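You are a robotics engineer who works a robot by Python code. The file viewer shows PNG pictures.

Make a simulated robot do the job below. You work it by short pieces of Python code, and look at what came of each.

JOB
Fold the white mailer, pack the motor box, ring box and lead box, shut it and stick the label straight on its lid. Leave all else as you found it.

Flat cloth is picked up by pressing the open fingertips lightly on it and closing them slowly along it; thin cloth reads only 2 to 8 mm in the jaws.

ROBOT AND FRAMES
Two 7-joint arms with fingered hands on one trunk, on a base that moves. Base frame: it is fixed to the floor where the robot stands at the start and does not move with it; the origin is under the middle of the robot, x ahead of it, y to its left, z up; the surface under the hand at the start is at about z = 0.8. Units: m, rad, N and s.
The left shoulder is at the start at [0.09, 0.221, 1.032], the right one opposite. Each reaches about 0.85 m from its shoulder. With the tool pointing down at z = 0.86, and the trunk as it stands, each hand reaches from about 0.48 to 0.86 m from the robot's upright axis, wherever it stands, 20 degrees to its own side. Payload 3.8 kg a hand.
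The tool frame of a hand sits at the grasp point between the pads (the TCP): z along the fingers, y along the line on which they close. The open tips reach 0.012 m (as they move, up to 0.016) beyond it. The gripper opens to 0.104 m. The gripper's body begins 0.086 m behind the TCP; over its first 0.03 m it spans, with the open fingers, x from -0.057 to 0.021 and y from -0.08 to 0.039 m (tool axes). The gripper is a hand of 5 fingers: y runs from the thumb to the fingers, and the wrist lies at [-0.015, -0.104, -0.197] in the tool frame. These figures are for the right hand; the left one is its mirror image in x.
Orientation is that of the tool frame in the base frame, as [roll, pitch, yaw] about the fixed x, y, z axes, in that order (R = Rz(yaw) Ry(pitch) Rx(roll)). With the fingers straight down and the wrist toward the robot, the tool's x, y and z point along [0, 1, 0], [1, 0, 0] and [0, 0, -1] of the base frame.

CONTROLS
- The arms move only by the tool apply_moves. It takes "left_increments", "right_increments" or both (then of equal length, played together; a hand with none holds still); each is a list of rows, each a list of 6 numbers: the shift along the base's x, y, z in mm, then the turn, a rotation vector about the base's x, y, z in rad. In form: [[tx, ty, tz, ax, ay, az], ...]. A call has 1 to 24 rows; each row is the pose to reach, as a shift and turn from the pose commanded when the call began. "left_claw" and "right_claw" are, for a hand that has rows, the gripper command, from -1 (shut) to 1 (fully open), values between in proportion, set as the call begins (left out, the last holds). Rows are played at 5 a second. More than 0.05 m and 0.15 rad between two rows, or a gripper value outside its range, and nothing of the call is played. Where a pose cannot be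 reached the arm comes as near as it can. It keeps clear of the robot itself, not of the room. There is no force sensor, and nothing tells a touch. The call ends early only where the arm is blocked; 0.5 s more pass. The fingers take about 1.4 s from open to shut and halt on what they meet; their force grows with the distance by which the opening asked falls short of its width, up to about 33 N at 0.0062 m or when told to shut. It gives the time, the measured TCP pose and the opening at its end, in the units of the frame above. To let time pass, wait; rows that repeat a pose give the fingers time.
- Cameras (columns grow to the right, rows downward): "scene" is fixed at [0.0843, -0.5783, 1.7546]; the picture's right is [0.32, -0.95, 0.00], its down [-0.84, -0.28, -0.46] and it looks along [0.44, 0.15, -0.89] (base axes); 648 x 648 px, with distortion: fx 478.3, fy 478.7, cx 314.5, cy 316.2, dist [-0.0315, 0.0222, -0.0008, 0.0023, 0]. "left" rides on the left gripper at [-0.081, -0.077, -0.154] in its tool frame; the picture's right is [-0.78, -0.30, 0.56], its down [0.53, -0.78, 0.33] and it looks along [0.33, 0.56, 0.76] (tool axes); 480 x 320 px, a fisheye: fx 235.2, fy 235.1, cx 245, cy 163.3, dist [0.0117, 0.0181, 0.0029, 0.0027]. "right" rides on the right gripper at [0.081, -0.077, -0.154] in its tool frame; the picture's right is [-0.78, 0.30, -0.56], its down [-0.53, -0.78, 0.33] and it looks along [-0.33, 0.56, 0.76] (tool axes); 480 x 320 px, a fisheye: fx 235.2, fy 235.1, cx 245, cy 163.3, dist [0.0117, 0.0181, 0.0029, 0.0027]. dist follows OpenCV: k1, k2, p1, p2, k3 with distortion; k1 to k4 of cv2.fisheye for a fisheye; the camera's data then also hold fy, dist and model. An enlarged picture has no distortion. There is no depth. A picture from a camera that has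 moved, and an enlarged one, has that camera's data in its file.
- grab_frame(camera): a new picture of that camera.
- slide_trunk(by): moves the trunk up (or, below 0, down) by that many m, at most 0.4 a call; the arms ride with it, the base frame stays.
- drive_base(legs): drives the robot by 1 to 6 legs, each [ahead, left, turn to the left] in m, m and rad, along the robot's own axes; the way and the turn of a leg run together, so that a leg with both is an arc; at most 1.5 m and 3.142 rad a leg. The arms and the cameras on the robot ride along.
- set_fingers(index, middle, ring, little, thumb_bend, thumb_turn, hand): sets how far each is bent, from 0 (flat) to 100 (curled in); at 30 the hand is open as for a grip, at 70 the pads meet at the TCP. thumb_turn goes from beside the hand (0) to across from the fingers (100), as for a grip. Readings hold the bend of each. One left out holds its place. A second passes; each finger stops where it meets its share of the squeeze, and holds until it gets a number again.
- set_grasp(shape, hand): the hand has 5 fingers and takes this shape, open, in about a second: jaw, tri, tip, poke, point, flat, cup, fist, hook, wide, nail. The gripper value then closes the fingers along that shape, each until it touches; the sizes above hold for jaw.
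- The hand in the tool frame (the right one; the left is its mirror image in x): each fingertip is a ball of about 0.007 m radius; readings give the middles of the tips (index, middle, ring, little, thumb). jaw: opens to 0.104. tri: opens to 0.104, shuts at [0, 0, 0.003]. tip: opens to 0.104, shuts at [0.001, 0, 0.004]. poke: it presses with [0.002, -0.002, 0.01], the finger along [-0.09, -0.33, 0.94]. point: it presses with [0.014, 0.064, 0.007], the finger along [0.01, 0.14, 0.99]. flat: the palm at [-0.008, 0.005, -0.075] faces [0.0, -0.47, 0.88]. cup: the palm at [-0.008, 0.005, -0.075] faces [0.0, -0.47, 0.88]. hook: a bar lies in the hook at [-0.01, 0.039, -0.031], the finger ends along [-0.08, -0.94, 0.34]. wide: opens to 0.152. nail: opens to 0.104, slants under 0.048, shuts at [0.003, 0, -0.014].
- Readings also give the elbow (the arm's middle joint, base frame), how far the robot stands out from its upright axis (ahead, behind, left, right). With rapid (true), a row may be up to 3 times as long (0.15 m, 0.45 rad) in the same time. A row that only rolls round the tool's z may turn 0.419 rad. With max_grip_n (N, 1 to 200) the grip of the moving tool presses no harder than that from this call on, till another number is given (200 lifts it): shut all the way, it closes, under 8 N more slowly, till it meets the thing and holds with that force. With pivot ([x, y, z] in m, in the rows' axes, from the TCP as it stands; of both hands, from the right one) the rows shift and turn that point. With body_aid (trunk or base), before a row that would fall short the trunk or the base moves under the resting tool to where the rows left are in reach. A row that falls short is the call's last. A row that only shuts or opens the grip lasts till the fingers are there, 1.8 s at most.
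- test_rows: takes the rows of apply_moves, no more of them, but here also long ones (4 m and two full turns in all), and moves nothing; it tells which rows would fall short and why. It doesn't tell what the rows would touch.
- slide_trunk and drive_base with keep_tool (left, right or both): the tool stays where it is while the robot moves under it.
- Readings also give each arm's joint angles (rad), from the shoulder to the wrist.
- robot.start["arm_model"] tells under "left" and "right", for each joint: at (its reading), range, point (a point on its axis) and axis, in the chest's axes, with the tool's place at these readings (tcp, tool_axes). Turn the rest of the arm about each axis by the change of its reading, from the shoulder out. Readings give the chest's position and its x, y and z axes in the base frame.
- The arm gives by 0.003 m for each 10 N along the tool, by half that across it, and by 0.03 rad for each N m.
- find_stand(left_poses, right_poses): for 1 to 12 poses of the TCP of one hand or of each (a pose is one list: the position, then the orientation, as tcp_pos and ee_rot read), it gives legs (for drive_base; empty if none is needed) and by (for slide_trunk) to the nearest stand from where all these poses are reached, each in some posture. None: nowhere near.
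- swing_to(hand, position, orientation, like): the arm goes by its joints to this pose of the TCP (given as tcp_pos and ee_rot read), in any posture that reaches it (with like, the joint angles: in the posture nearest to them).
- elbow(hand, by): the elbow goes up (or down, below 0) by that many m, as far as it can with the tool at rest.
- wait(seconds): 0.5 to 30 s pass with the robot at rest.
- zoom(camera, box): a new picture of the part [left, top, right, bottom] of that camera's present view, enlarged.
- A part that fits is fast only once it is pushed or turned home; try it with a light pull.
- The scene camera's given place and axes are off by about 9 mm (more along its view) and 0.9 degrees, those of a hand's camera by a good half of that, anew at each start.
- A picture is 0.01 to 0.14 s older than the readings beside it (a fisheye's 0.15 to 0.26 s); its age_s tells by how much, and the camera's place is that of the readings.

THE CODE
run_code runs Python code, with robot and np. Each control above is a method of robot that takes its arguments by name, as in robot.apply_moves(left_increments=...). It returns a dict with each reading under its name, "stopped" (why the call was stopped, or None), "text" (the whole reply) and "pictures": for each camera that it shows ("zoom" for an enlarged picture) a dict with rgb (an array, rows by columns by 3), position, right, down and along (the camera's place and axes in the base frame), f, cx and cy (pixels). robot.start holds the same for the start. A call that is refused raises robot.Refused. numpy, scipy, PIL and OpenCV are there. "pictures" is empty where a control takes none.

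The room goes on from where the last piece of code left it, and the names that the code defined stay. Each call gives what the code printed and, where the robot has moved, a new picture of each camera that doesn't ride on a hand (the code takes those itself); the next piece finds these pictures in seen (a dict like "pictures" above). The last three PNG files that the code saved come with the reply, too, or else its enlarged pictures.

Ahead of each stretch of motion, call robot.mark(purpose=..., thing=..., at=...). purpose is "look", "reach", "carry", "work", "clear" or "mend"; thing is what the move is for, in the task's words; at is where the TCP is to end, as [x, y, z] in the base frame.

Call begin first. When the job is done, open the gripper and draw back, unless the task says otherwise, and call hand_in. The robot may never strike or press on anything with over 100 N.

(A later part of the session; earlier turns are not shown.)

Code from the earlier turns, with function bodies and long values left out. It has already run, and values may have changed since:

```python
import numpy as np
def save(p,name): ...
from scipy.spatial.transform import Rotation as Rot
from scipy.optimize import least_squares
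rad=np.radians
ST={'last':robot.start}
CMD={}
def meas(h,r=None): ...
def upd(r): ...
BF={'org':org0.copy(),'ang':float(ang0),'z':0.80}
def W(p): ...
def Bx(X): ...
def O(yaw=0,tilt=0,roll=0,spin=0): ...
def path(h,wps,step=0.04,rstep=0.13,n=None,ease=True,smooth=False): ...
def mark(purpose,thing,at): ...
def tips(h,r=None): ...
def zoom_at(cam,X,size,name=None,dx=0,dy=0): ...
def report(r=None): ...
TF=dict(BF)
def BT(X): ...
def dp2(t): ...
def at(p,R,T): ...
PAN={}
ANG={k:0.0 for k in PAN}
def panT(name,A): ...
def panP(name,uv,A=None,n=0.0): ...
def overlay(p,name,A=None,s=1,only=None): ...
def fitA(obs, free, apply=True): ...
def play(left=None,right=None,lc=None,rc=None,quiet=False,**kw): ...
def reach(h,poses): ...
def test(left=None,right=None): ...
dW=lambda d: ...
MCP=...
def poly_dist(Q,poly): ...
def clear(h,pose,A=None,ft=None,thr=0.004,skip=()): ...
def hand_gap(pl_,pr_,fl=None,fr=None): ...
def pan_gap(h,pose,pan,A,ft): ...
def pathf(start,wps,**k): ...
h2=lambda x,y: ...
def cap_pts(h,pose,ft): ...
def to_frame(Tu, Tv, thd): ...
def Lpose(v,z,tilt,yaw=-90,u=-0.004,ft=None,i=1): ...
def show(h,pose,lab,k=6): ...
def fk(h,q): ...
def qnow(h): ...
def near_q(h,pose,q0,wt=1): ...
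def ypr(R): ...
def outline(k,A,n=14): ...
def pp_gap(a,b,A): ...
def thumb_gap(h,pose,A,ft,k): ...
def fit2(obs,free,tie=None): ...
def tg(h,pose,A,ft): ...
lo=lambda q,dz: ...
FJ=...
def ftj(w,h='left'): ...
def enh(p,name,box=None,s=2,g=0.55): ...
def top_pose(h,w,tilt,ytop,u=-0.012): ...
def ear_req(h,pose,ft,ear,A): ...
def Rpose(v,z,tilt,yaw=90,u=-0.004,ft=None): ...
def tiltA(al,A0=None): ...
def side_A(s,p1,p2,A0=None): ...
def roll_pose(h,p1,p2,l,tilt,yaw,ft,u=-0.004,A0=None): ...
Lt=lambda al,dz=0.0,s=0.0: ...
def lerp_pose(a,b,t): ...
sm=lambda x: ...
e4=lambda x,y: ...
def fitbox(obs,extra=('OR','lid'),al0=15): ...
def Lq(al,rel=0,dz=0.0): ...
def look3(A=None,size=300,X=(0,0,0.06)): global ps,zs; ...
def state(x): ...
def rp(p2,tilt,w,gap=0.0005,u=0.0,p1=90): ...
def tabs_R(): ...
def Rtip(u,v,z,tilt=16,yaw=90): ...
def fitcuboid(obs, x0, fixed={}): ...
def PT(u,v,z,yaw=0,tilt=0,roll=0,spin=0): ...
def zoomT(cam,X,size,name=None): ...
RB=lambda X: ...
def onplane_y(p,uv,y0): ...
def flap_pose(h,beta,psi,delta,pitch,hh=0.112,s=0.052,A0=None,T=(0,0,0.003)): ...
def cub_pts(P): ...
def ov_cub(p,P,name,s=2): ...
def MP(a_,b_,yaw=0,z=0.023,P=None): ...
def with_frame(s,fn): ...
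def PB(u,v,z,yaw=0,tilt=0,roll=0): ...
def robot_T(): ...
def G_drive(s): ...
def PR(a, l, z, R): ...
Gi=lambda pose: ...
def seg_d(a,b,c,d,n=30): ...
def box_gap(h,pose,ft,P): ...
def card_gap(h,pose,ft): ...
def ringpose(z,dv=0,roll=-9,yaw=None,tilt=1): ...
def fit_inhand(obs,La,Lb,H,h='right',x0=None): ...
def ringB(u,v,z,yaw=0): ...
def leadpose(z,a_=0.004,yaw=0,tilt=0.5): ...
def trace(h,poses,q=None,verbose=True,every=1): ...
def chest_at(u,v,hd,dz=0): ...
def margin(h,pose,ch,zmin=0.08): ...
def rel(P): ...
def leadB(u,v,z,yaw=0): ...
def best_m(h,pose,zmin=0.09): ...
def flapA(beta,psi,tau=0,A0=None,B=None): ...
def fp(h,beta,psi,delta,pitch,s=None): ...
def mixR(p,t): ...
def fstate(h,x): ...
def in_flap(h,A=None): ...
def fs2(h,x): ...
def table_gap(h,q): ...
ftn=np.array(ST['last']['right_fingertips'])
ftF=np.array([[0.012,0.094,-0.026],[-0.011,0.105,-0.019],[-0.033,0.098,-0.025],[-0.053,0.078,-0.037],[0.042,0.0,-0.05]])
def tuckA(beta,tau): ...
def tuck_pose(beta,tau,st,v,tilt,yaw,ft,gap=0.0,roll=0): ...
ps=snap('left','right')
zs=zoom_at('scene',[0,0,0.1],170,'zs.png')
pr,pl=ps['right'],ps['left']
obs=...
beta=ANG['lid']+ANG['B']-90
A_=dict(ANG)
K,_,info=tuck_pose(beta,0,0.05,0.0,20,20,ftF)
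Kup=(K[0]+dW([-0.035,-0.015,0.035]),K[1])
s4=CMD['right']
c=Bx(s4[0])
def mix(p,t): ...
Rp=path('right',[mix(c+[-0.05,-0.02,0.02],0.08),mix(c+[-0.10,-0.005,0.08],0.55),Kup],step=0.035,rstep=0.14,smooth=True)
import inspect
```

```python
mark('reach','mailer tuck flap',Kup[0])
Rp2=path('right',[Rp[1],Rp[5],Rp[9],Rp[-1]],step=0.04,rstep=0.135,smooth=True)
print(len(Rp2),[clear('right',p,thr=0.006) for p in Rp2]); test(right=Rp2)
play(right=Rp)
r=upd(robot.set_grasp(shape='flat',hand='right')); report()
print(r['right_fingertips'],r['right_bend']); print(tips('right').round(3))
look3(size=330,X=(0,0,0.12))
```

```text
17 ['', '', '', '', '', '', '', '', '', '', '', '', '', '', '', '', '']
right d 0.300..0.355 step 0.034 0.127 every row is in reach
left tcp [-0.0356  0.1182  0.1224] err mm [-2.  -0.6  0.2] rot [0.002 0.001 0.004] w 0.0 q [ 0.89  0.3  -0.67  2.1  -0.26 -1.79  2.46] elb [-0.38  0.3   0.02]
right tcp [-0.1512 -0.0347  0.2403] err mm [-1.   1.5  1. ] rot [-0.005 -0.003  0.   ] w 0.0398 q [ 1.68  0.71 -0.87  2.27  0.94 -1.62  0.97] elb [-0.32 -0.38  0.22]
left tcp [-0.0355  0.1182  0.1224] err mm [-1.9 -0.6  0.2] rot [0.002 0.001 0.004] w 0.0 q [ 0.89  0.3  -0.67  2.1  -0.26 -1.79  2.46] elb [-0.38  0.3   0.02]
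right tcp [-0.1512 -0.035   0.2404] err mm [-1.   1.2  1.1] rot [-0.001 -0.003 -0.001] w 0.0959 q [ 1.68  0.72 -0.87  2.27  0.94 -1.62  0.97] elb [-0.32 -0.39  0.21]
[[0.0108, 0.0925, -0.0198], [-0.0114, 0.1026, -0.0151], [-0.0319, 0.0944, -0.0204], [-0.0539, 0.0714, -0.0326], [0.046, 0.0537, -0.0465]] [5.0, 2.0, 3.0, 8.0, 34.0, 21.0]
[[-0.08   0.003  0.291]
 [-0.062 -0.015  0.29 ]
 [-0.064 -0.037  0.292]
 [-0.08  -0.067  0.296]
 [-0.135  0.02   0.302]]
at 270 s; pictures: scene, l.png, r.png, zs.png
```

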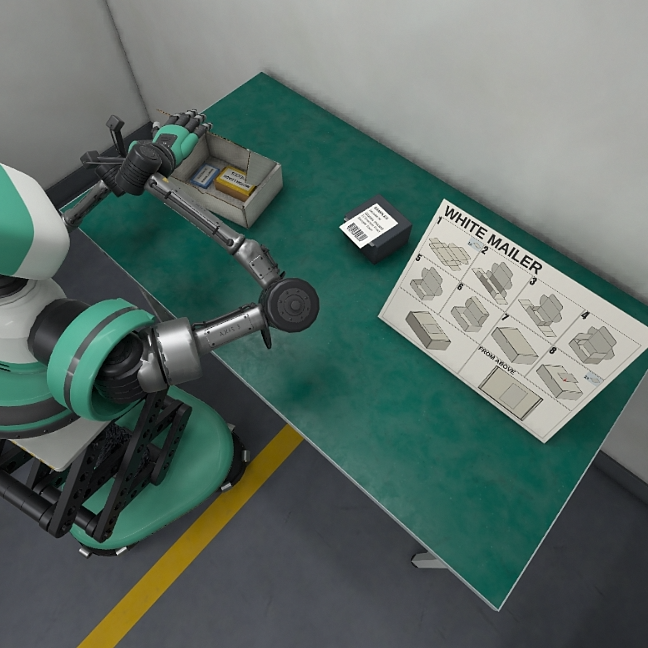

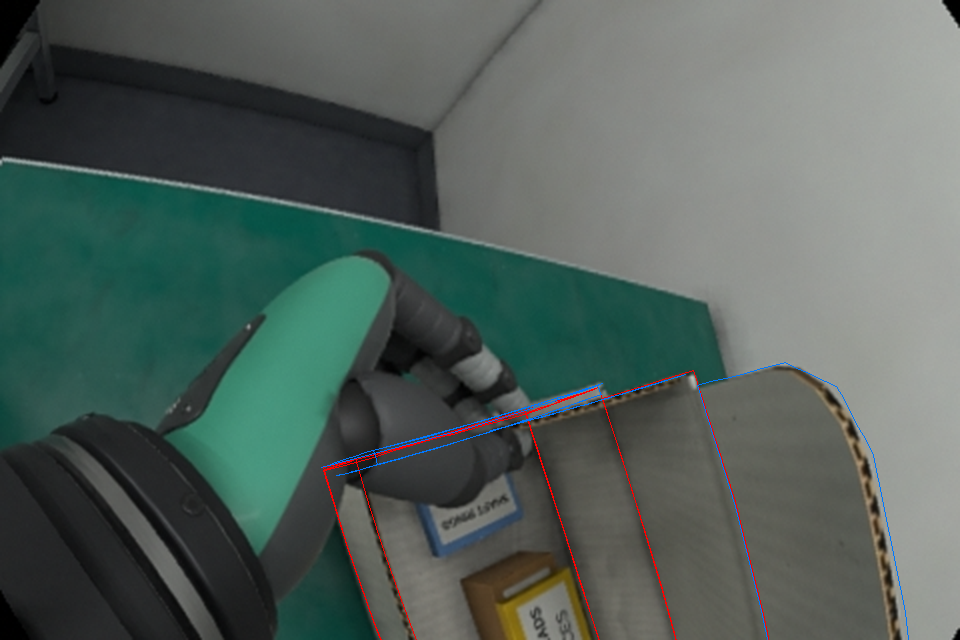

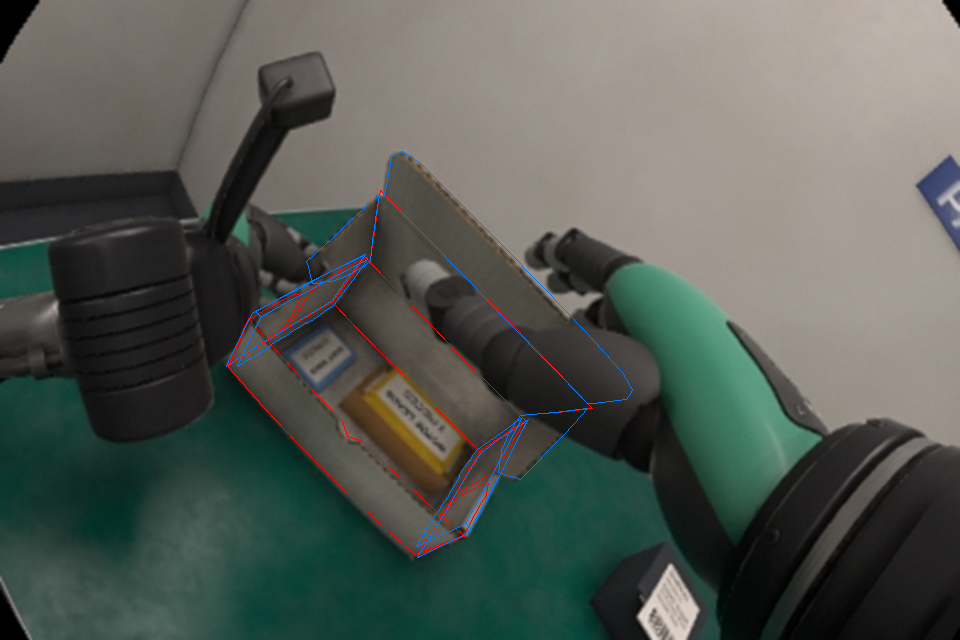

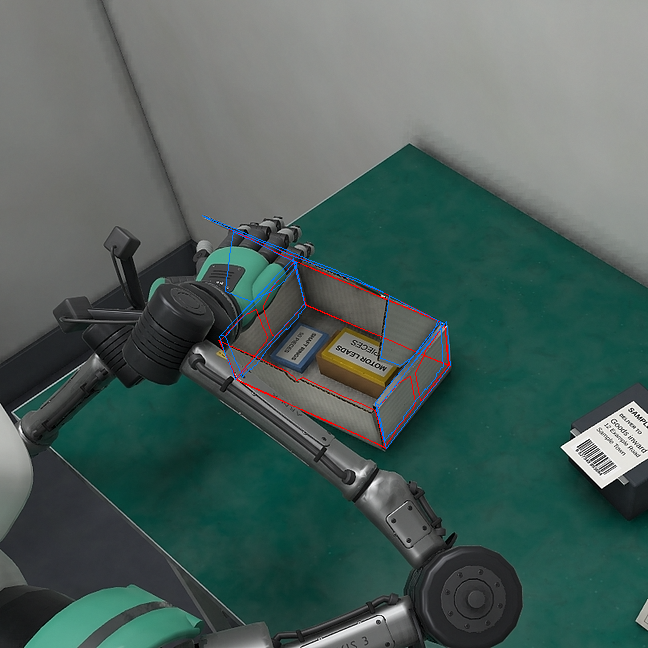

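```python
ftF=np.array(ST['last']['right_fingertips'])
A=fitA([(ps['left'],(693/2,374/2),'lid',(0.313,0.111)),(ps['right'],(381/2,191/2),'lid',(0.313,0.111))],['lid'],apply=False)
seq=[(38.5,0,0.064),(39,15,0.062),(39.5,30,0.061),(40,45,0.060),(40.5,57,0.059),(41,70,0.057)]
S1=[]
for b,t,s in seq:
    p,A,info=tuck_pose(b,t,s,0.0,24,14,ftF); S1.append(p)
    print(b,t,Bx(p[0]).round(3),info,'|',clear('right',p,A,ftF,thr=0.008),'|',hand_gap(CMD['left'],p,fr=ftF),'|',clear('left',meas('left'),A,thr=0.03,skip=[k for k in PAN if k!='tuck']))
test(right=path('right',S1,step=0.012))
```

```text
{'lid': 37.5} res mm [1.3 1. ]
38.5 0 [-0.127 -0.01   0.209] i3 s=0.079 | tuck:i3-0 | cam-t3 51 | 
39 15 [-0.146 -0.01   0.195] i3 s=0.077 | tuck:i3-0 | cam-t3 46 | 
39.5 30 [-0.16  -0.01   0.177] i3 s=0.076 | tuck:i3-0 | wrist-t1 43 | 
40 45 [-0.167 -0.01   0.157] i3 s=0.076 | tuck:i3-0 | wrist-t3 29 | 
40.5 57 [-0.169 -0.01   0.142] m3 s=0.059 | tuck:m3+0 | wrist-t3 24 | tuck:t1+20
41 70 [-0.167 -0.01   0.128] m3 s=0.057 | tuck:m3+0 | wrist-t3 22 | tuck:t1+8
right d 0.270..0.320 step 0.012 0.028 every row is in reach
at 270 s; pictures: scene
```

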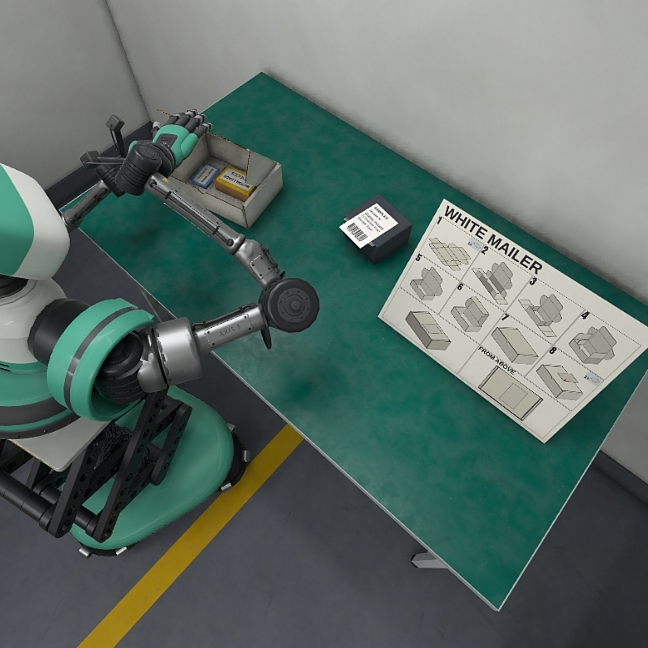

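```python
for v,tilt,yaw in [(0,24,14),(-0.01,18,10),(0,18,8),(-0.01,14,10),(0,14,5),(-0.015,20,14)]:
    print('v,tilt,yaw',v,tilt,yaw)
    for b,t,s in [(38,0,0.058),(39,30,0.057),(40,60,0.055)]:
        p,A,info=tuck_pose(b,t,s,v,tilt,yaw,ftF)
        print('   ',b,t,Bx(p[0]).round(3),info,'|',clear('right',p,A,ftF,thr=0.008),'|',hand_gap(CMD['left'],p,fr=ftF),'d %.3f'%reach('right',[p])[0])
P,R=meas('left'); print('L cam',Bx(P+R@np.array([-0.081,-0.077,-0.154])).round(3),'L wrist',Bx(P+R@np.array([0.015,-0.104,-0.197])).round(3))
p,A,info=tuck_pose(40,60,0.055,0,18,8,ftF); P,R=p; print('R cam',Bx(P+R@np.array([0.081,-0.077,-0.154])).round(3),'R wrist',Bx(P+R@np.array([-0.015,-0.104,-0.197])).round(3), Bx(ftF@R.T+P).round(3))
```

```text
v,tilt,yaw 0 24 14
    38 0 [-0.116 -0.01   0.21 ] i2 s=0.081 | tuck:i2-0 | wrist-cam 55 d 0.331
    39 30 [-0.154 -0.01   0.178] i3 s=0.074 | tuck:i3-0 | wrist-t1 45 d 0.290
    40 60 [-0.164 -0.01   0.141] m3 s=0.055 | tuck:m3-0 | wrist-t3 25 d 0.274
v,tilt,yaw -0.01 18 10
    38 0 [-0.126 -0.015  0.216] i3 s=0.078 | tuck:i3-0 | cam-t3 61 d 0.345
    39 30 [-0.161 -0.015  0.186] i3 s=0.073 | tuck:i3+0 | wrist-t1 51 d 0.307
    40 60 [-0.17  -0.015  0.151] m3 s=0.055 | tuck:m3-0 | wrist-t3 33 d 0.289
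v,tilt,yaw 0 18 8
    38 0 [-0.126 -0.002  0.216] i2 s=0.082 | tuck:i2-0 | cam-t3 52 d 0.353
    39 30 [-0.161 -0.002  0.186] i3 s=0.075 | tuck:i3-0 | wrist-t1 40 d 0.315
    40 60 [-0.17  -0.002  0.151] m3 s=0.055 | tuck:m3-0 | wrist-t3 25 d 0.298
v,tilt,yaw -0.01 14 10
    38 0 [-0.13  -0.015  0.222] i3 s=0.077 | tuck:i3-0 | cam-t3 61 d 0.358
    39 30 [-0.164 -0.015  0.192] i3 s=0.073 | tuck:i3+0 | cam-t3 52 d 0.319
    40 60 [-0.173 -0.015  0.157] m3 s=0.055 | tuck:m3-0 | wrist-t3 35 d 0.301
v,tilt,yaw 0 14 5
    38 0 [-0.131  0.003  0.221] i3 s=0.078 | tuck:i3-0 | cam-t3 50 d 0.370
    39 30 [-0.164  0.003  0.191] i3 s=0.074 | tuck:i3-0 | cam-t3 39 d 0.333
    40 60 [-0.173  0.003  0.157] m3 s=0.055 | tuck:m3-0 | wrist-t1 23 d 0.316
v,tilt,yaw -0.015 20 14
    38 0 [-0.122 -0.026  0.214] i3 s=0.078 | tuck:i3-0 | cam-t3 68 d 0.334
    39 30 [-0.158 -0.026  0.183] i3 s=0.074 | tuck:i3-0 | wrist-t3 58 d 0.293
    40 60 [-0.168 -0.026  0.148] m3 s=0.055 | tuck:m3-0 | wrist-t3 39 d 0.275
L cam [-0.148  0.113  0.276] L wrist [-0.234  0.084  0.218]
R cam [-0.301  0.062  0.273] R wrist [-0.326 -0.039  0.306] [[-0.09   0.02   0.198]
 [-0.076  0.     0.197]
 [-0.083 -0.022  0.199]
 [-0.105 -0.047  0.204]
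 [-0.14   0.049  0.212]]
at 270 s; pictures: none, as the robot has not moved
```

```python
seq=[(37.8,0,0.058),(38.2,15,0.058),(38.8,30,0.057),(39.4,45,0.056),(40,60,0.055)]
S1=[tuck_pose(b,t,s,-0.02,16,10,ftF)[0] for b,t,s in seq]
pre=(S1[0][0]+dW([0,0,0.008]),S1[0][1])
Ra=path('right',[pre],step=0.012)
Rb=pathf(pre,S1,step=0.009,smooth=True,ease=False)
print(len(Ra),len(Rb),[clear('right',p,ANG,ftF,thr=0.002) for p in Ra],[hand_gap(CMD['left'],p,fr=ftF) for p in Rb[::3]]); test(right=Ra+Rb)
mark('work','mailer tuck flap',Rb[-1][0])
play(right=Ra+Rb)
print(tips('right').round(4),ST['last']['right_bend'])
look3(A=tuckA(40,60),size=260,X=(0,0,0.12))
```

```text
3 11 ['', '', ''] ['cam-t3 70', 'cam-t3 62', 'wrist-t1 59', 'wrist-t3 45']
right d 0.289..0.351 step 0.010 0.069 every row is in reach
left tcp [-0.0359  0.1176  0.122 ] err mm [-2.3 -1.2 -0.2] rot [0.001 0.006 0.006] w 0.0 q [ 0.89  0.3  -0.67  2.1  -0.26 -1.79  2.46] elb [-0.39  0.3   0.02]
right tcp [-0.1719 -0.0248  0.1552] err mm [-0.7  0.4  1.2] rot [ 0.002 -0.015  0.007] w 0.0959 q [ 1.61  0.68 -1.08  2.38  0.73 -1.74  1.24] elb [-0.32 -0.37  0.19]
[[-0.0913  0.0023  0.2041]
 [-0.0754 -0.0178  0.2064]
 [-0.0805 -0.0406  0.2069]
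 [-0.1043 -0.0672  0.2071]
 [-0.1384  0.0213  0.2168]] [2.0, 0.0, 0.0, 5.0, 70.0, 0.0]
at 274 s; pictures: scene, l.png, r.png, zs.png
```

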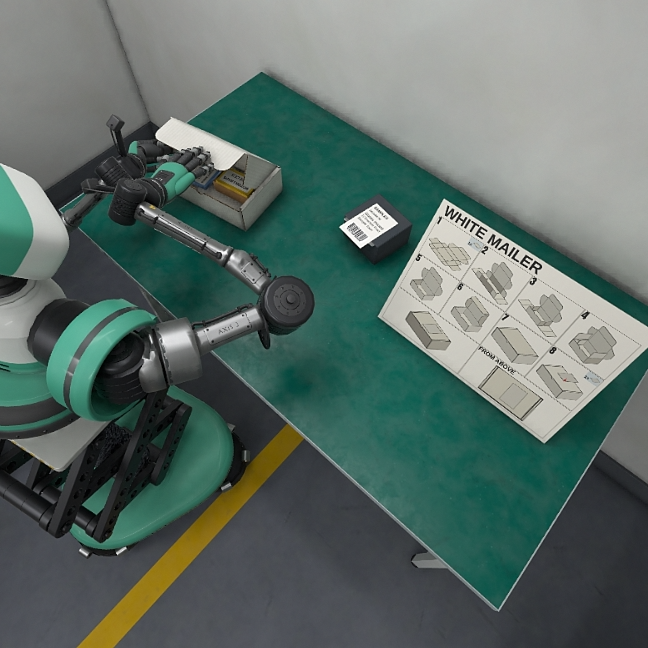

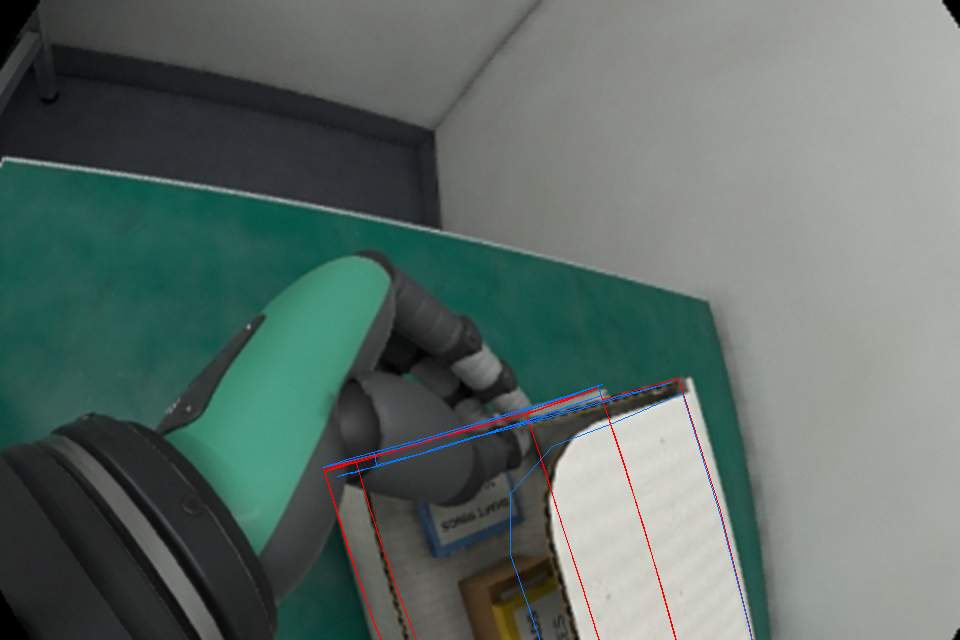

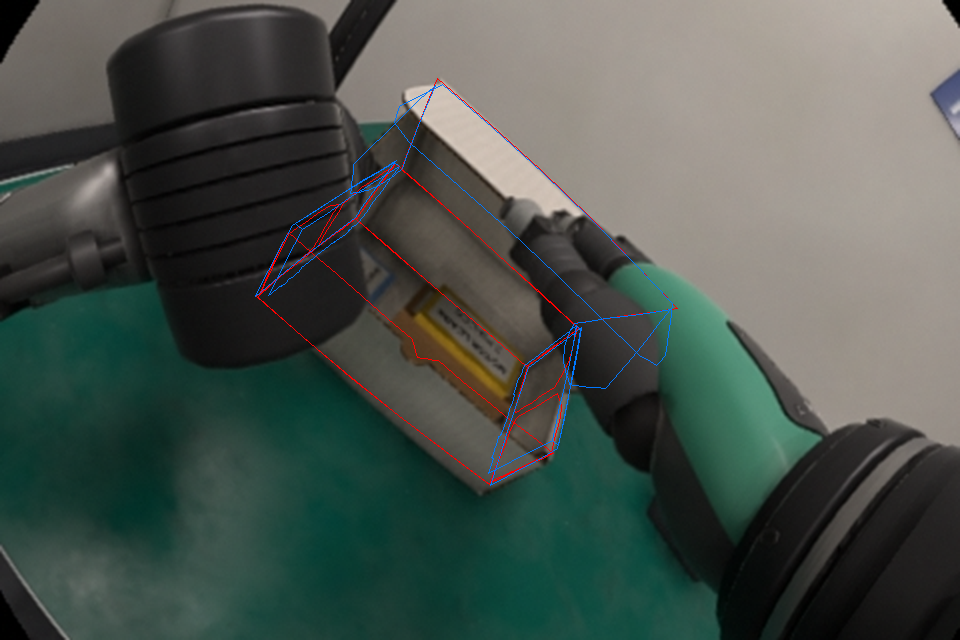

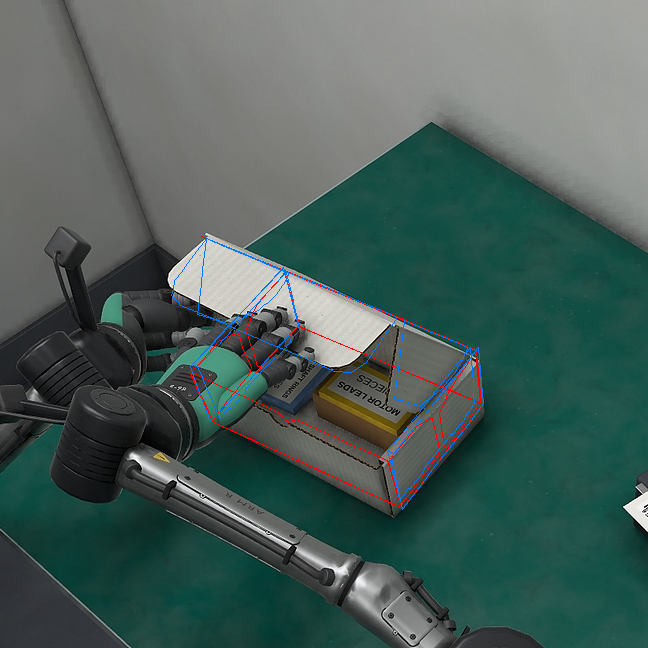

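```python
z1=zoom_at('scene',[0,-0.02,0.11],170,None); save(enh(z1['rgb']) if False else z1['rgb'],'z1.png') if False else None
from PIL import Image
Image.fromarray(z1['rgb']).resize((1296,1296),Image.LANCZOS).save('z1.png')
Image.fromarray(ps['right']['rgb'][20:270,100:350]).resize((1000,1000),Image.LANCZOS).save('r.png')
Image.fromarray(ps['left']['rgb'][160:320,140:400]).resize((1040,640),Image.LANCZOS).save('l.png')
print(ST['last']['right_fingertips'])
```

```text
[[0.0121, 0.0948, -0.0224], [-0.0106, 0.107, -0.0211], [-0.0321, 0.0984, -0.0242], [-0.0539, 0.0714, -0.0326], [0.0393, 0.0574, -0.047]]
at 274 s; pictures: z1.png, r.png, l.png
```

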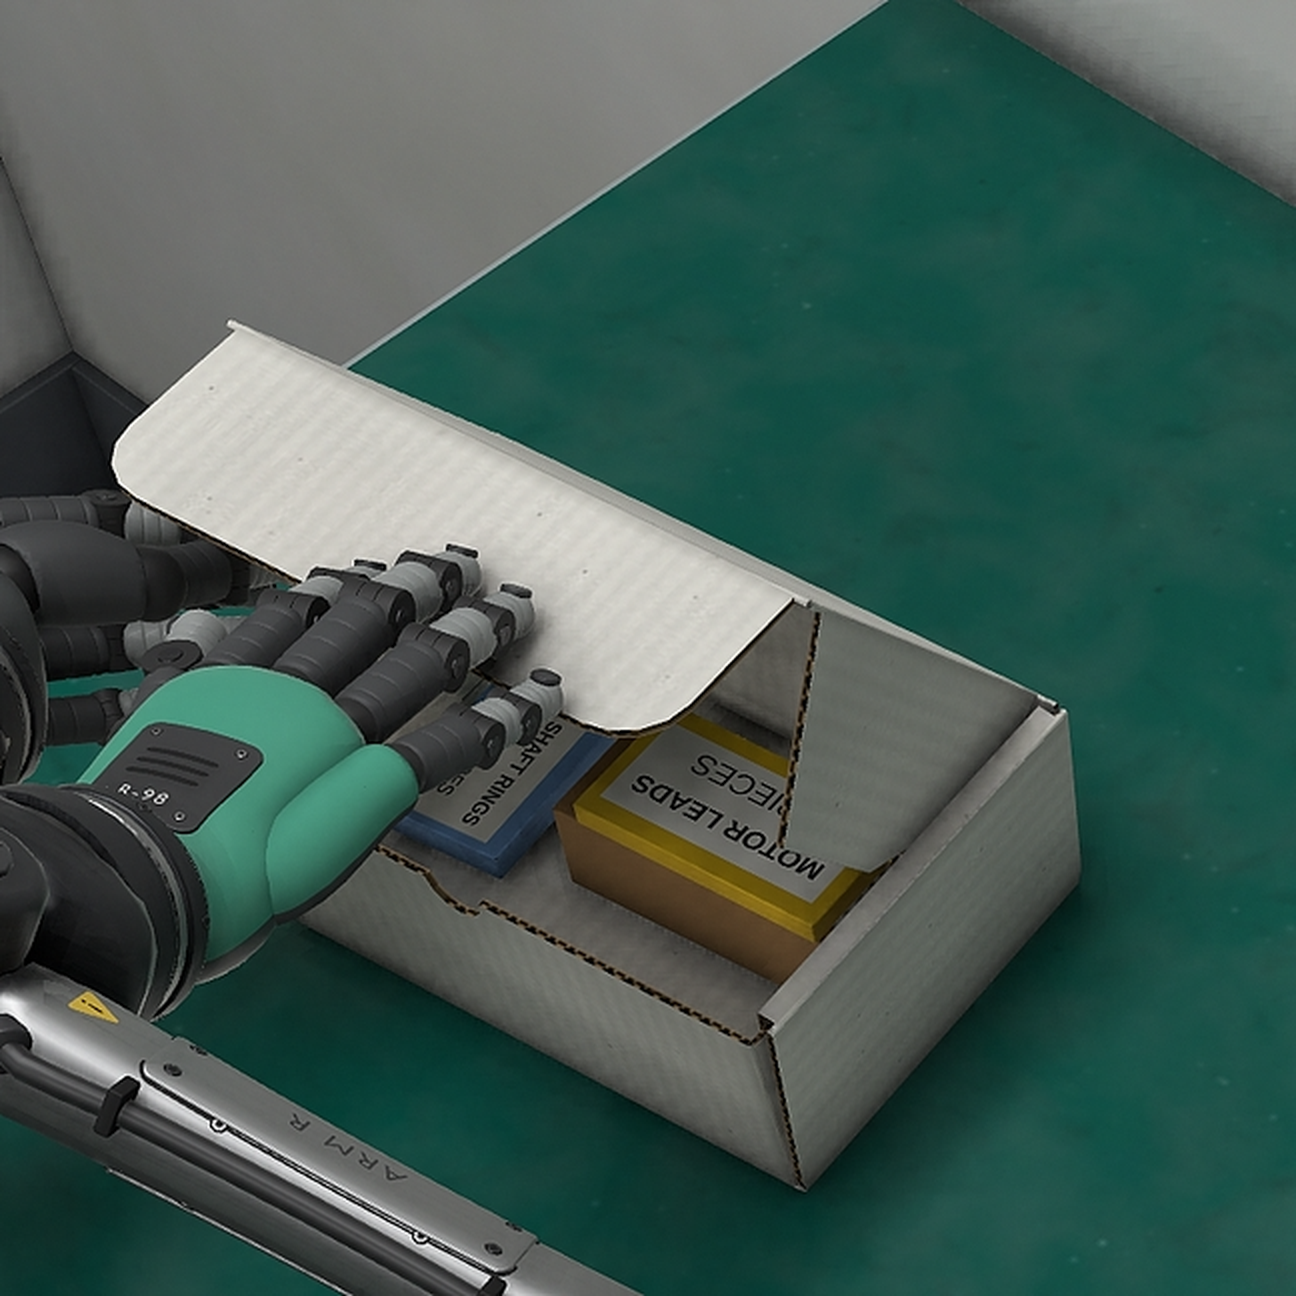

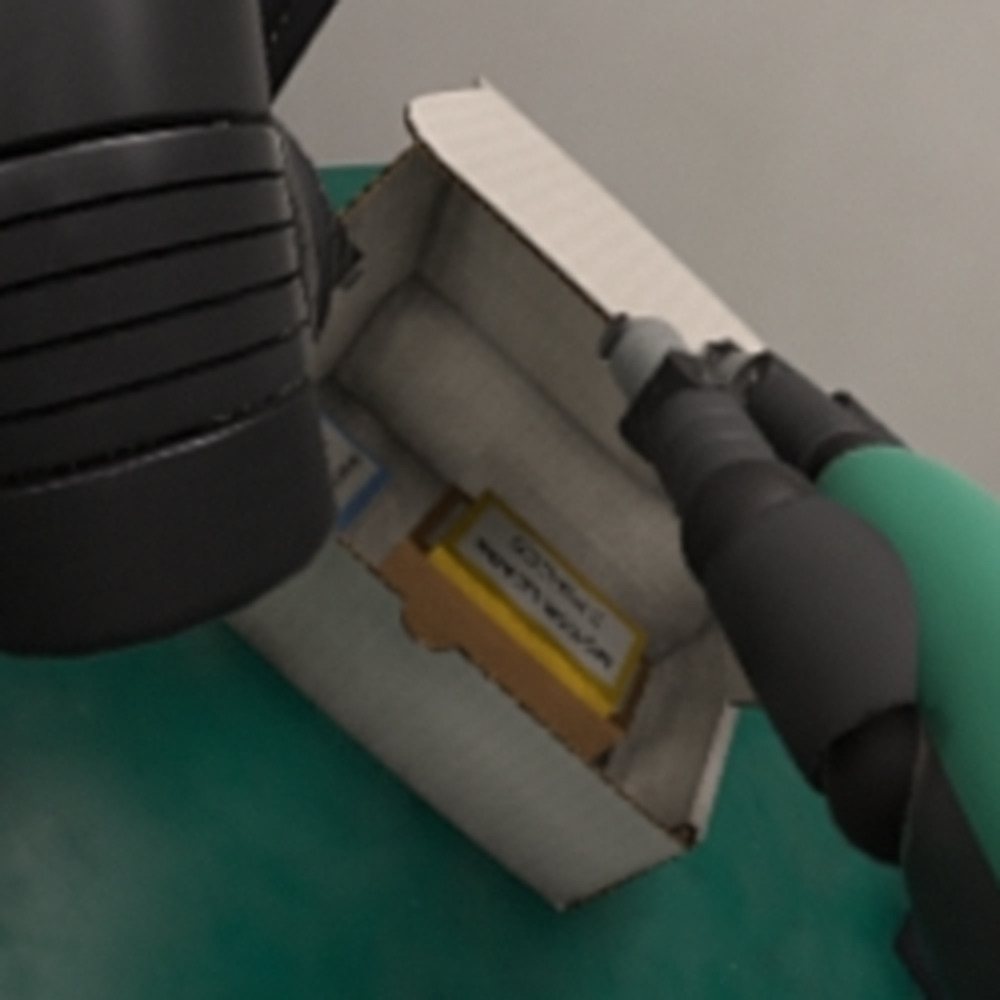

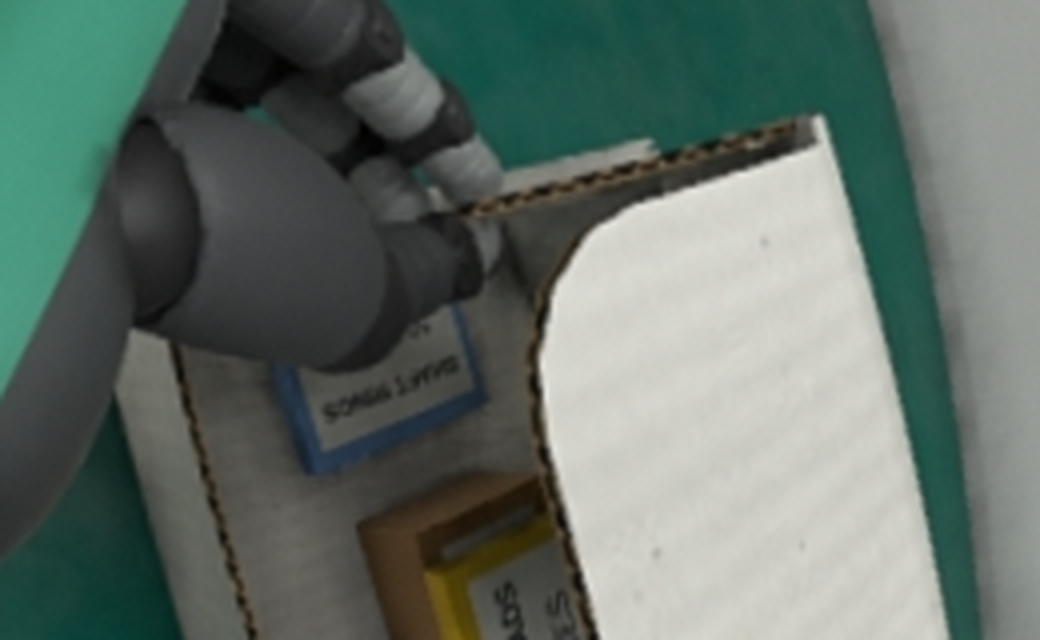

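```python
zz=lambda x,y:((x+0.5)/2-0.5,(y+0.5)/2-0.5)
rr=lambda x,y:(100+(x+0.5)/4-0.5,20+(y+0.5)/4-0.5)
ll=lambda x,y:(140+(x+0.5)/4-0.5,160+(y+0.5)/4-0.5)
obs=[(z1,zz(231,324),'lid',(0.313,0.111)),(z1,zz(810,603),'lid',(0.313,-0.111)),(z1,zz(805,1189),'OR',(-0.081,-0.121)),(z1,zz(1081,876),'OR',(0.081,-0.121)),(z1,zz(1066,712),'OR',(0.081,-0.201)),(z1,zz(774,1030),'OR',(-0.081,-0.201)),
(z1,zz(612,735),'tuck',(0.386,-0.085)),(z1,zz(690,712),'tuck',(0.366,-0.106)),(z1,zz(117,440),'tuck',(0.366,0.106)),(z1,zz(120,487),'tuck',(0.386,0.085)),
(ps['left'],ll(815,118),'lid',(0.313,0.111)),(ps['left'],ll(538,360),'tuck',(0.386,0.085)),(ps['left'],ll(630,205),'tuck',(0.366,0.106)),(ps['left'],ll(652,142),'OL',(0.081,0.201)),
(ps['right'],rr(480,80),'lid',(0.313,0.111)),(ps['right'],rr(562,908),'OR',(-0.081,-0.121)),(ps['right'],rr(700,838),'OR',(-0.081,-0.201))]
ANG['tuck']=50
A=fitA(obs,['du','dv','th','lid','tuck'])
ftF=np.array(ST['last']['right_fingertips'])
print(BT(W([0,0,0])),np.degrees(BF['ang']-TF['ang']))
print(tips('right').round(4)); print(pan_gap('right',meas('right'),'tuck',ANG,ftF)); print(tips('left').round(4)); print(clear('left',meas('left'),thr=0.015))
R,t=panT('tuck',ANG); print(((tips('right')-t)@R-[0.313,0,0.001]).round(4))
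overlay(z1,'zs.png',A=ANG,s=2)
```

```text
{'du': -4.2, 'dv': -1.7, 'th': -3.7, 'lid': 38.7, 'tuck': 51.1} res mm [1.5 0.5 1.2 1.1 3.4 2.7 7.9 1.1 3.7 4.2 0.6 8.  2.5 2.9 1.5 1.8 1.4]
frame in T [0.149  0.0186 0.0007] 12.425647210428526
[0.149  0.0186 0.0007] 12.425647210428526
[[-0.0872 -0.0016  0.2041]
 [-0.07   -0.0207  0.2064]
 [-0.0737 -0.0438  0.2069]
 [-0.0958 -0.0718  0.2071]
 [-0.1355  0.0144  0.2168]]
(np.float64(-0.003123294403646164), 'i3', array([ 0.3811, -0.0016, -0.0047]))
[[-0.0339  0.1201  0.1248]
 [-0.0406  0.1183  0.1071]
 [-0.0526  0.1106  0.0991]
 [-0.0687  0.1129  0.0894]
 [-0.0392  0.1074  0.1226]]
F:l2+8 FL:l3+3 DL:t3-3 OL:l3-1 SL:l3-1 IL:l3-0
[[ 0.0681 -0.0016 -0.0057]
 [ 0.0508 -0.0207 -0.0079]
 [ 0.0545 -0.0438 -0.0084]
 [ 0.0766 -0.0718 -0.0088]
 [ 0.1162  0.0144 -0.0187]]
at 274 s; pictures: zs.png
```

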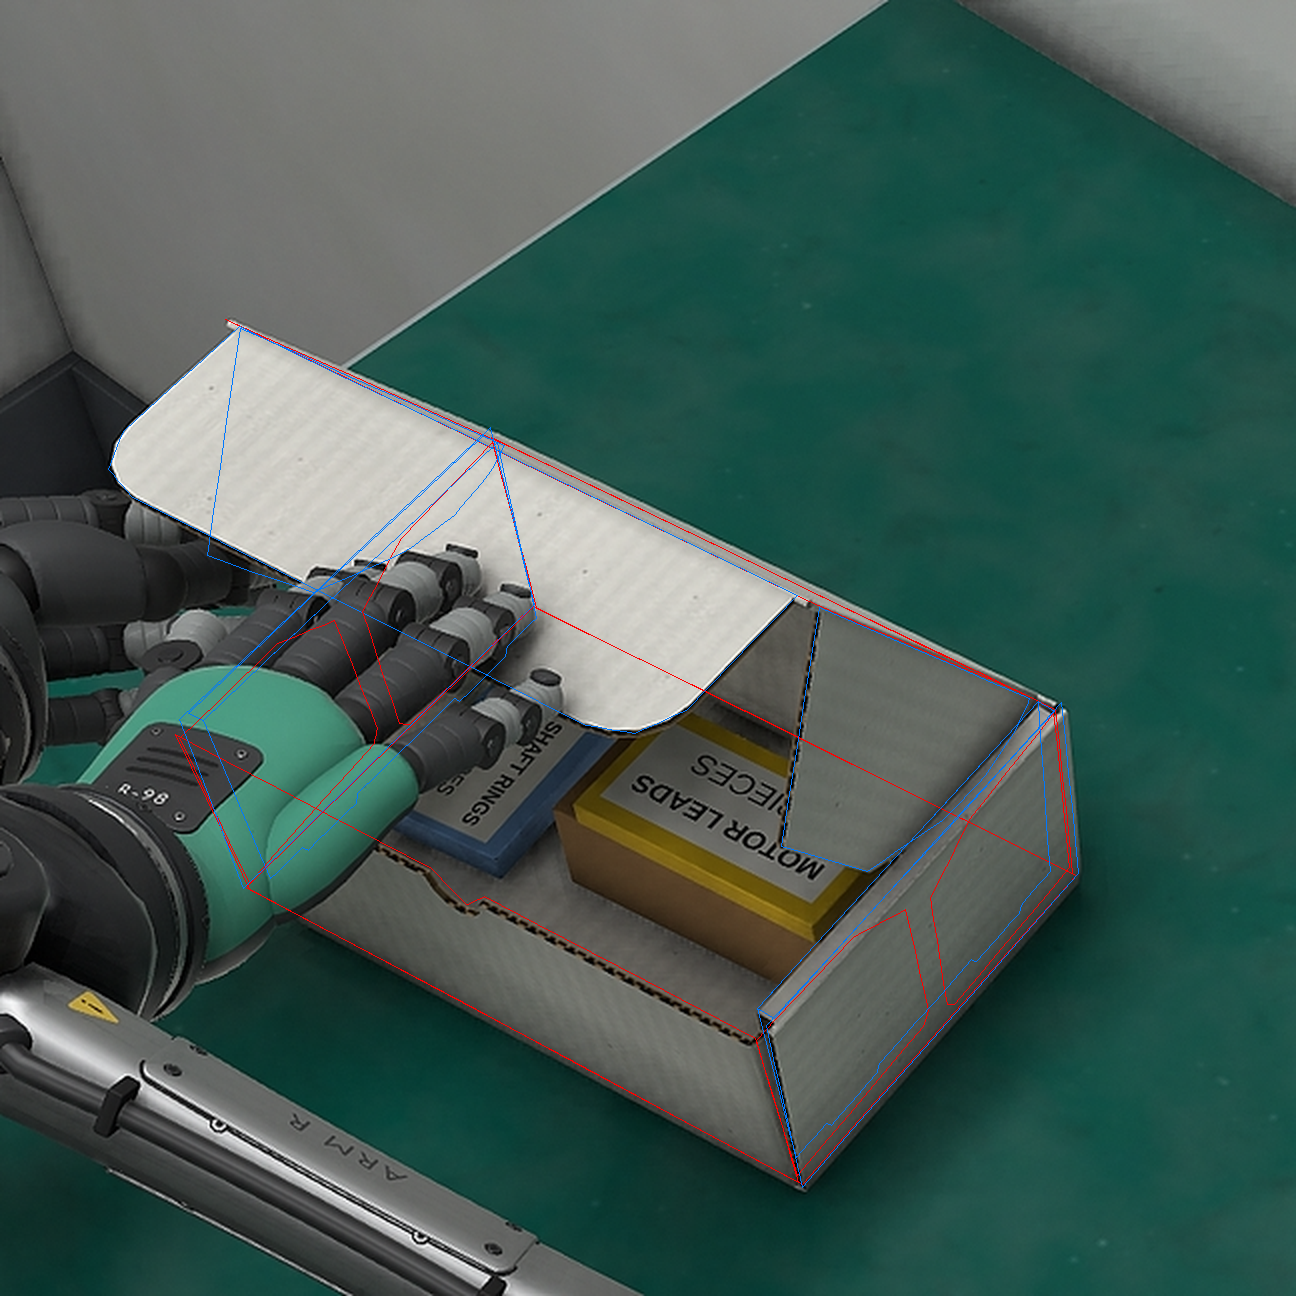

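```python
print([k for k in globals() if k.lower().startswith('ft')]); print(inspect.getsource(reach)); print(sorted(FJ))
try: print(ftH)
except Exception as e: print(e)
res=[]
for nm,ft in (('jaw0',ftj(0.0)),('jaw50',ftj(0.05)),('jaw100',ftj(0.104))):
  for yaw in range(-110,-19,10):
    for tilt in (-15,0,15,30,45):
      for roll in (-30,-15,0,15,30):
        R=O(yaw,tilt,roll)
        for v in (0.09,0.07):
            p=at([0.081+0.009,v,0.055],R,ft[0])
            if reach('left',[p])[0]>0.60: continue
            X,rr_,nms=cap_pts('left',p,ft)
            g=9
            for A in (tuckA(40,70),tuckA(66,105)):
                for k in ('B','lid','OL','SL','DL'):
                    Rk,t=panT(k,A); d=poly_dist((X-t)@Rk,PAN[k][3])-rr_-0.0013
                    m=np.array([n not in ('i3',) for n in nms]); g=min(g,d[m].min())
            zmin=(X[:,2]-rr_).min()
            if g>-0.003 and zmin>0.005: res.append((round(float(reach('left',[p])[0]),3),nm,yaw,tilt,roll,v,round(g*1000),round(zmin,3)))
res.sort(); print(len(res)); 
for x in res[:40]: print(x)
```

```text
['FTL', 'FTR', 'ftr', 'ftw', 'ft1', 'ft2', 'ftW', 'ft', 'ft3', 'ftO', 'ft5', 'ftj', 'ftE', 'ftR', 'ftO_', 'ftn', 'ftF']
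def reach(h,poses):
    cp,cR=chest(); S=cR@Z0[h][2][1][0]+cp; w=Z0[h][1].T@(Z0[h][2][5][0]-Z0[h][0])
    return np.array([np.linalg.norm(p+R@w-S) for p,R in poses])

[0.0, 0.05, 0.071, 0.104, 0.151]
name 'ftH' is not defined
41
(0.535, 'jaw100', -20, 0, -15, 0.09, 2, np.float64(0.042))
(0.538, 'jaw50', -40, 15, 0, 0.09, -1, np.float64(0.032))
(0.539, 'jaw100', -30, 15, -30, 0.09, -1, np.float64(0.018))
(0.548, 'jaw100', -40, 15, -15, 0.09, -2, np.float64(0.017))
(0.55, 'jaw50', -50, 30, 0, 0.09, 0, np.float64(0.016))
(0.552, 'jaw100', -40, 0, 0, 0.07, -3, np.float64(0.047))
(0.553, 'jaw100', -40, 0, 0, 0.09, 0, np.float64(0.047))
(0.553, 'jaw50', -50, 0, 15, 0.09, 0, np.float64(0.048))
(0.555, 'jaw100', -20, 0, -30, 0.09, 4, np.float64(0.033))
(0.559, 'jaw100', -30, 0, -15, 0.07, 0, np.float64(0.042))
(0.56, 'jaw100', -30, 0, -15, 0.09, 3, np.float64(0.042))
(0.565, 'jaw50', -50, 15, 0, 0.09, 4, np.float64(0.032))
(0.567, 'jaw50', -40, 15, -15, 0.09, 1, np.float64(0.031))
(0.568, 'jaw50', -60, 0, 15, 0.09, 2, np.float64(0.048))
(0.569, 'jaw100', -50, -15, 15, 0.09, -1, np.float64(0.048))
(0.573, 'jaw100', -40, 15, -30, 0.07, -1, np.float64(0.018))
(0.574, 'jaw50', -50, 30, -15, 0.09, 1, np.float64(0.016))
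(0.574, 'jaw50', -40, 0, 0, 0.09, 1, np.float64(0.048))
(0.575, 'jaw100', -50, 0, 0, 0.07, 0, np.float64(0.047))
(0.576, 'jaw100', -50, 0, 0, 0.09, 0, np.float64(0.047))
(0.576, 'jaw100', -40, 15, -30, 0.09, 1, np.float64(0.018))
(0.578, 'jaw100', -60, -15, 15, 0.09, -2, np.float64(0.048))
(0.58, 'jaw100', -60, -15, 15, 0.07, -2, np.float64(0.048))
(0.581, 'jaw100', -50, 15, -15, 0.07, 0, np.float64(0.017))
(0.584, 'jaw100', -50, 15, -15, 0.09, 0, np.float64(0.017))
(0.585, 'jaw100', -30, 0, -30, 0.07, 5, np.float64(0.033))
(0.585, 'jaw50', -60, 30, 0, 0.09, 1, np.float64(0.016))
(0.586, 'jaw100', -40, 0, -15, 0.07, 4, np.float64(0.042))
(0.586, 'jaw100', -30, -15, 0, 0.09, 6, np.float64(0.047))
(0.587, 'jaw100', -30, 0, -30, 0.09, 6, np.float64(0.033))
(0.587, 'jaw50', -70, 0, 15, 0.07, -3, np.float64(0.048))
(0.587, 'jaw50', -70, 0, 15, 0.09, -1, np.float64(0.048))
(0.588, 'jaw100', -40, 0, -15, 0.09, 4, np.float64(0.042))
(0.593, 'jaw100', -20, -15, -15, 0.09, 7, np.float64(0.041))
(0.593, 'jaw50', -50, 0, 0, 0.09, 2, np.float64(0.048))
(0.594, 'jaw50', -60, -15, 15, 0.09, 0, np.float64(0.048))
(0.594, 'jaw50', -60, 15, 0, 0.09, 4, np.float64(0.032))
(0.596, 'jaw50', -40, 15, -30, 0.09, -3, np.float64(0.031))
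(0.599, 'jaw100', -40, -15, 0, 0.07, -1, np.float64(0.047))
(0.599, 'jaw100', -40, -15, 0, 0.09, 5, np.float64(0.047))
at 274 s; pictures: none, as the robot has not moved
```

```python
print(MCP[1], (ftF[1]-MCP[1])/np.linalg.norm(ftF[1]-MCP[1]))
def ypr_of(R):
    f=lambda x: Rot.from_matrix(O(*x).T@R).as_rotvec()
    return least_squares(f,[0,20,0]).x.round(1)
print('R now',ypr_of(CMD['right'][1]),'L now',ypr_of(CMD['left'][1]))
def roll_pose(beta,tau,tilt,yaw,ref,press=0.0025):
    # middle fingertip rolls without slip on the tuck's outer face; ref=(s,v,beta+tau-tilt)
    s=ref[0]-0.007*rad(beta+tau-tilt-ref[2]); A=tuckA(beta,tau); R,t=panT('tuck',A)
    X=R@np.array([0.313+s,ref[1],0.001-0.0080])+t+press*np.array([np.sin(rad(beta))*0.6,0,-np.cos(rad(beta))])
    return at(X,O(yaw,tilt),ftF[1]),A,s
y0,t0,_=ypr_of(CMD['right'][1])
REF=(0.0508,-0.0207,39.3+51.1-t0)
p,A,s=roll_pose(39.3,51.1,t0,y0,REF); print('check vs CMD mm',(Bx(p[0])-Bx(CMD['right'][0])).round(4)*1000)
for b,t,ti,ya in [(39.5,58,t0+1,y0),(39.8,66,t0+2,y0),(44,80,24,y0-2),(50,95,32,y0-4),(56,105,38,y0-6),(62,104,40,y0-6),(68,101,40,y0-6)]:
    p,A,s=roll_pose(b,t,ti,ya,REF); print(b,t,Bx(p[0]).round(3),'s %.4f'%s,'d %.3f'%reach('right',[p])[0],clear('right',p,A,ftF,thr=0.015),'|',hand_gap(CMD['left'],p,fr=ftF),'| tip',panP('tuck',(0.386,0),A).round(4),'|',clear('left',meas('left'),A,thr=0.03,skip=[k for k in PAN if k!='tuck']))
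print(panP('F',(-0.1578,0.05)).round(4))
```

```text
[-0.011  0.018 -0.066] [0.004  0.8928 0.4504]
R now [13.7 16.  -0. ] L now [116.4 -39.7 -60.2]
check vs CMD mm [-0.5  0.8  0.8]
39.5 58 [-0.165 -0.033  0.147] s 0.0501 d 0.285 tuck:i3-3 | wrist-cam 39 | tip [-0.0919  0.      0.189 ] | tuck:t1+22
39.8 66 [-0.164 -0.033  0.137] s 0.0492 d 0.282 tuck:m3-3 | wrist-cam 34 | tip [-0.0904  0.      0.1782] | tuck:t1+14
44 80 [-0.161 -0.028  0.106] s 0.0477 d 0.269 tuck:m3-3 | wrist-cam 25 | tip [-0.0892  0.      0.1496] | tuck:t1-4
50 95 [-0.152 -0.024  0.069] s 0.0461 d 0.273 tuck:m3-3 | wrist-cam 40 | tip [-0.0816  0.      0.1188] | tuck:t2-8
56 105 [-0.143 -0.02   0.042] s 0.0449 d 0.290 tuck:m3-2 | wrist-cam 65 | tip [-0.0733  0.      0.0966] | tuck:t2-8
62 104 [-0.144 -0.019  0.024] s 0.0445 d 0.297 tuck:m3-2 | wrist-t3 76 | tip [-0.0755  0.      0.0808] | tuck:t2-8
68 101 [-0.149 -0.019  0.009] s 0.0441 d 0.301 F:r3+3 tuck:m3-2 | palm-t3 84 | tip [-0.0786  0.      0.0653] | tuck:t2-8
[-0.0854  0.05    0.0786]
at 274 s; pictures: none, as the robot has not moved
```

```python
S2=[roll_pose(b,t,ti,ya,REF)[0] for b,t,ti,ya in [(39.5,58,t0,y0),(39.8,66,t0,y0)]]
Rb=path('right',S2,step=0.007); print(len(Rb),[hand_gap(CMD['left'],p,fr=ftF) for p in Rb]); 
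mark('work','mailer tuck flap',Rb[-1][0])
play(right=Rb,quiet=True); print(tips('right').round(4))
mark('clear','left lid flap',meas('left')[0])
r=upd(robot.set_fingers(thumb_bend=57,hand='left')); report(); print(r['left_bend'],r['left_fingertips']); print(tips('left').round(4)); print(tips('right').round(4))
look3(A=tuckA(39.8,66),size=200,X=(0,0,0.11))
```

```text
2 ['wrist-cam 39', 'wrist-cam 35']
[[-0.0876 -0.0014  0.1937]
 [-0.0699 -0.0196  0.1966]
 [-0.0738 -0.0439  0.1979]
 [-0.0955 -0.0717  0.1976]
 [-0.1355  0.0158  0.2056]]
left tcp [-0.04    0.1177  0.1243] err mm [-2.9 -0.6  2.1] rot [-0.002  0.002  0.004] w 0.018 q [ 0.89  0.3  -0.66  2.1  -0.25 -1.78  2.46] elb [-0.4   0.28  0.02]
right tcp [-0.1665 -0.0328  0.1433] err mm [-1.3  0.5  2.5] rot [-0.001 -0.014 -0.002] w 0.0001 q [ 1.58  0.68 -1.11  2.4   0.69 -1.74  1.25] elb [-0.29 -0.39  0.19]
[71.0, 69.0, 72.0, 72.0, 58.0, 100.0] [[-0.006, 0.0045, 0.0031], [0.0133, 0.0071, 0.0051], [0.0272, -0.0007, -0.0012], [0.0429, 0.0026, -0.0136], [0.0018, -0.0281, 0.003]]
[[-0.0339  0.1224  0.1268]
 [-0.0404  0.12    0.1085]
 [-0.0533  0.1113  0.1014]
 [-0.0707  0.1143  0.0915]
 [-0.0424  0.0902  0.1305]]
[[-0.0895 -0.0029  0.187 ]
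 [-0.0724 -0.0198  0.1905]
 [-0.0745 -0.0441  0.1947]
 [-0.0953 -0.0704  0.196 ]
 [-0.1356  0.0153  0.2047]]
at 276 s; pictures: scene, l.png, r.png, zs.png
```

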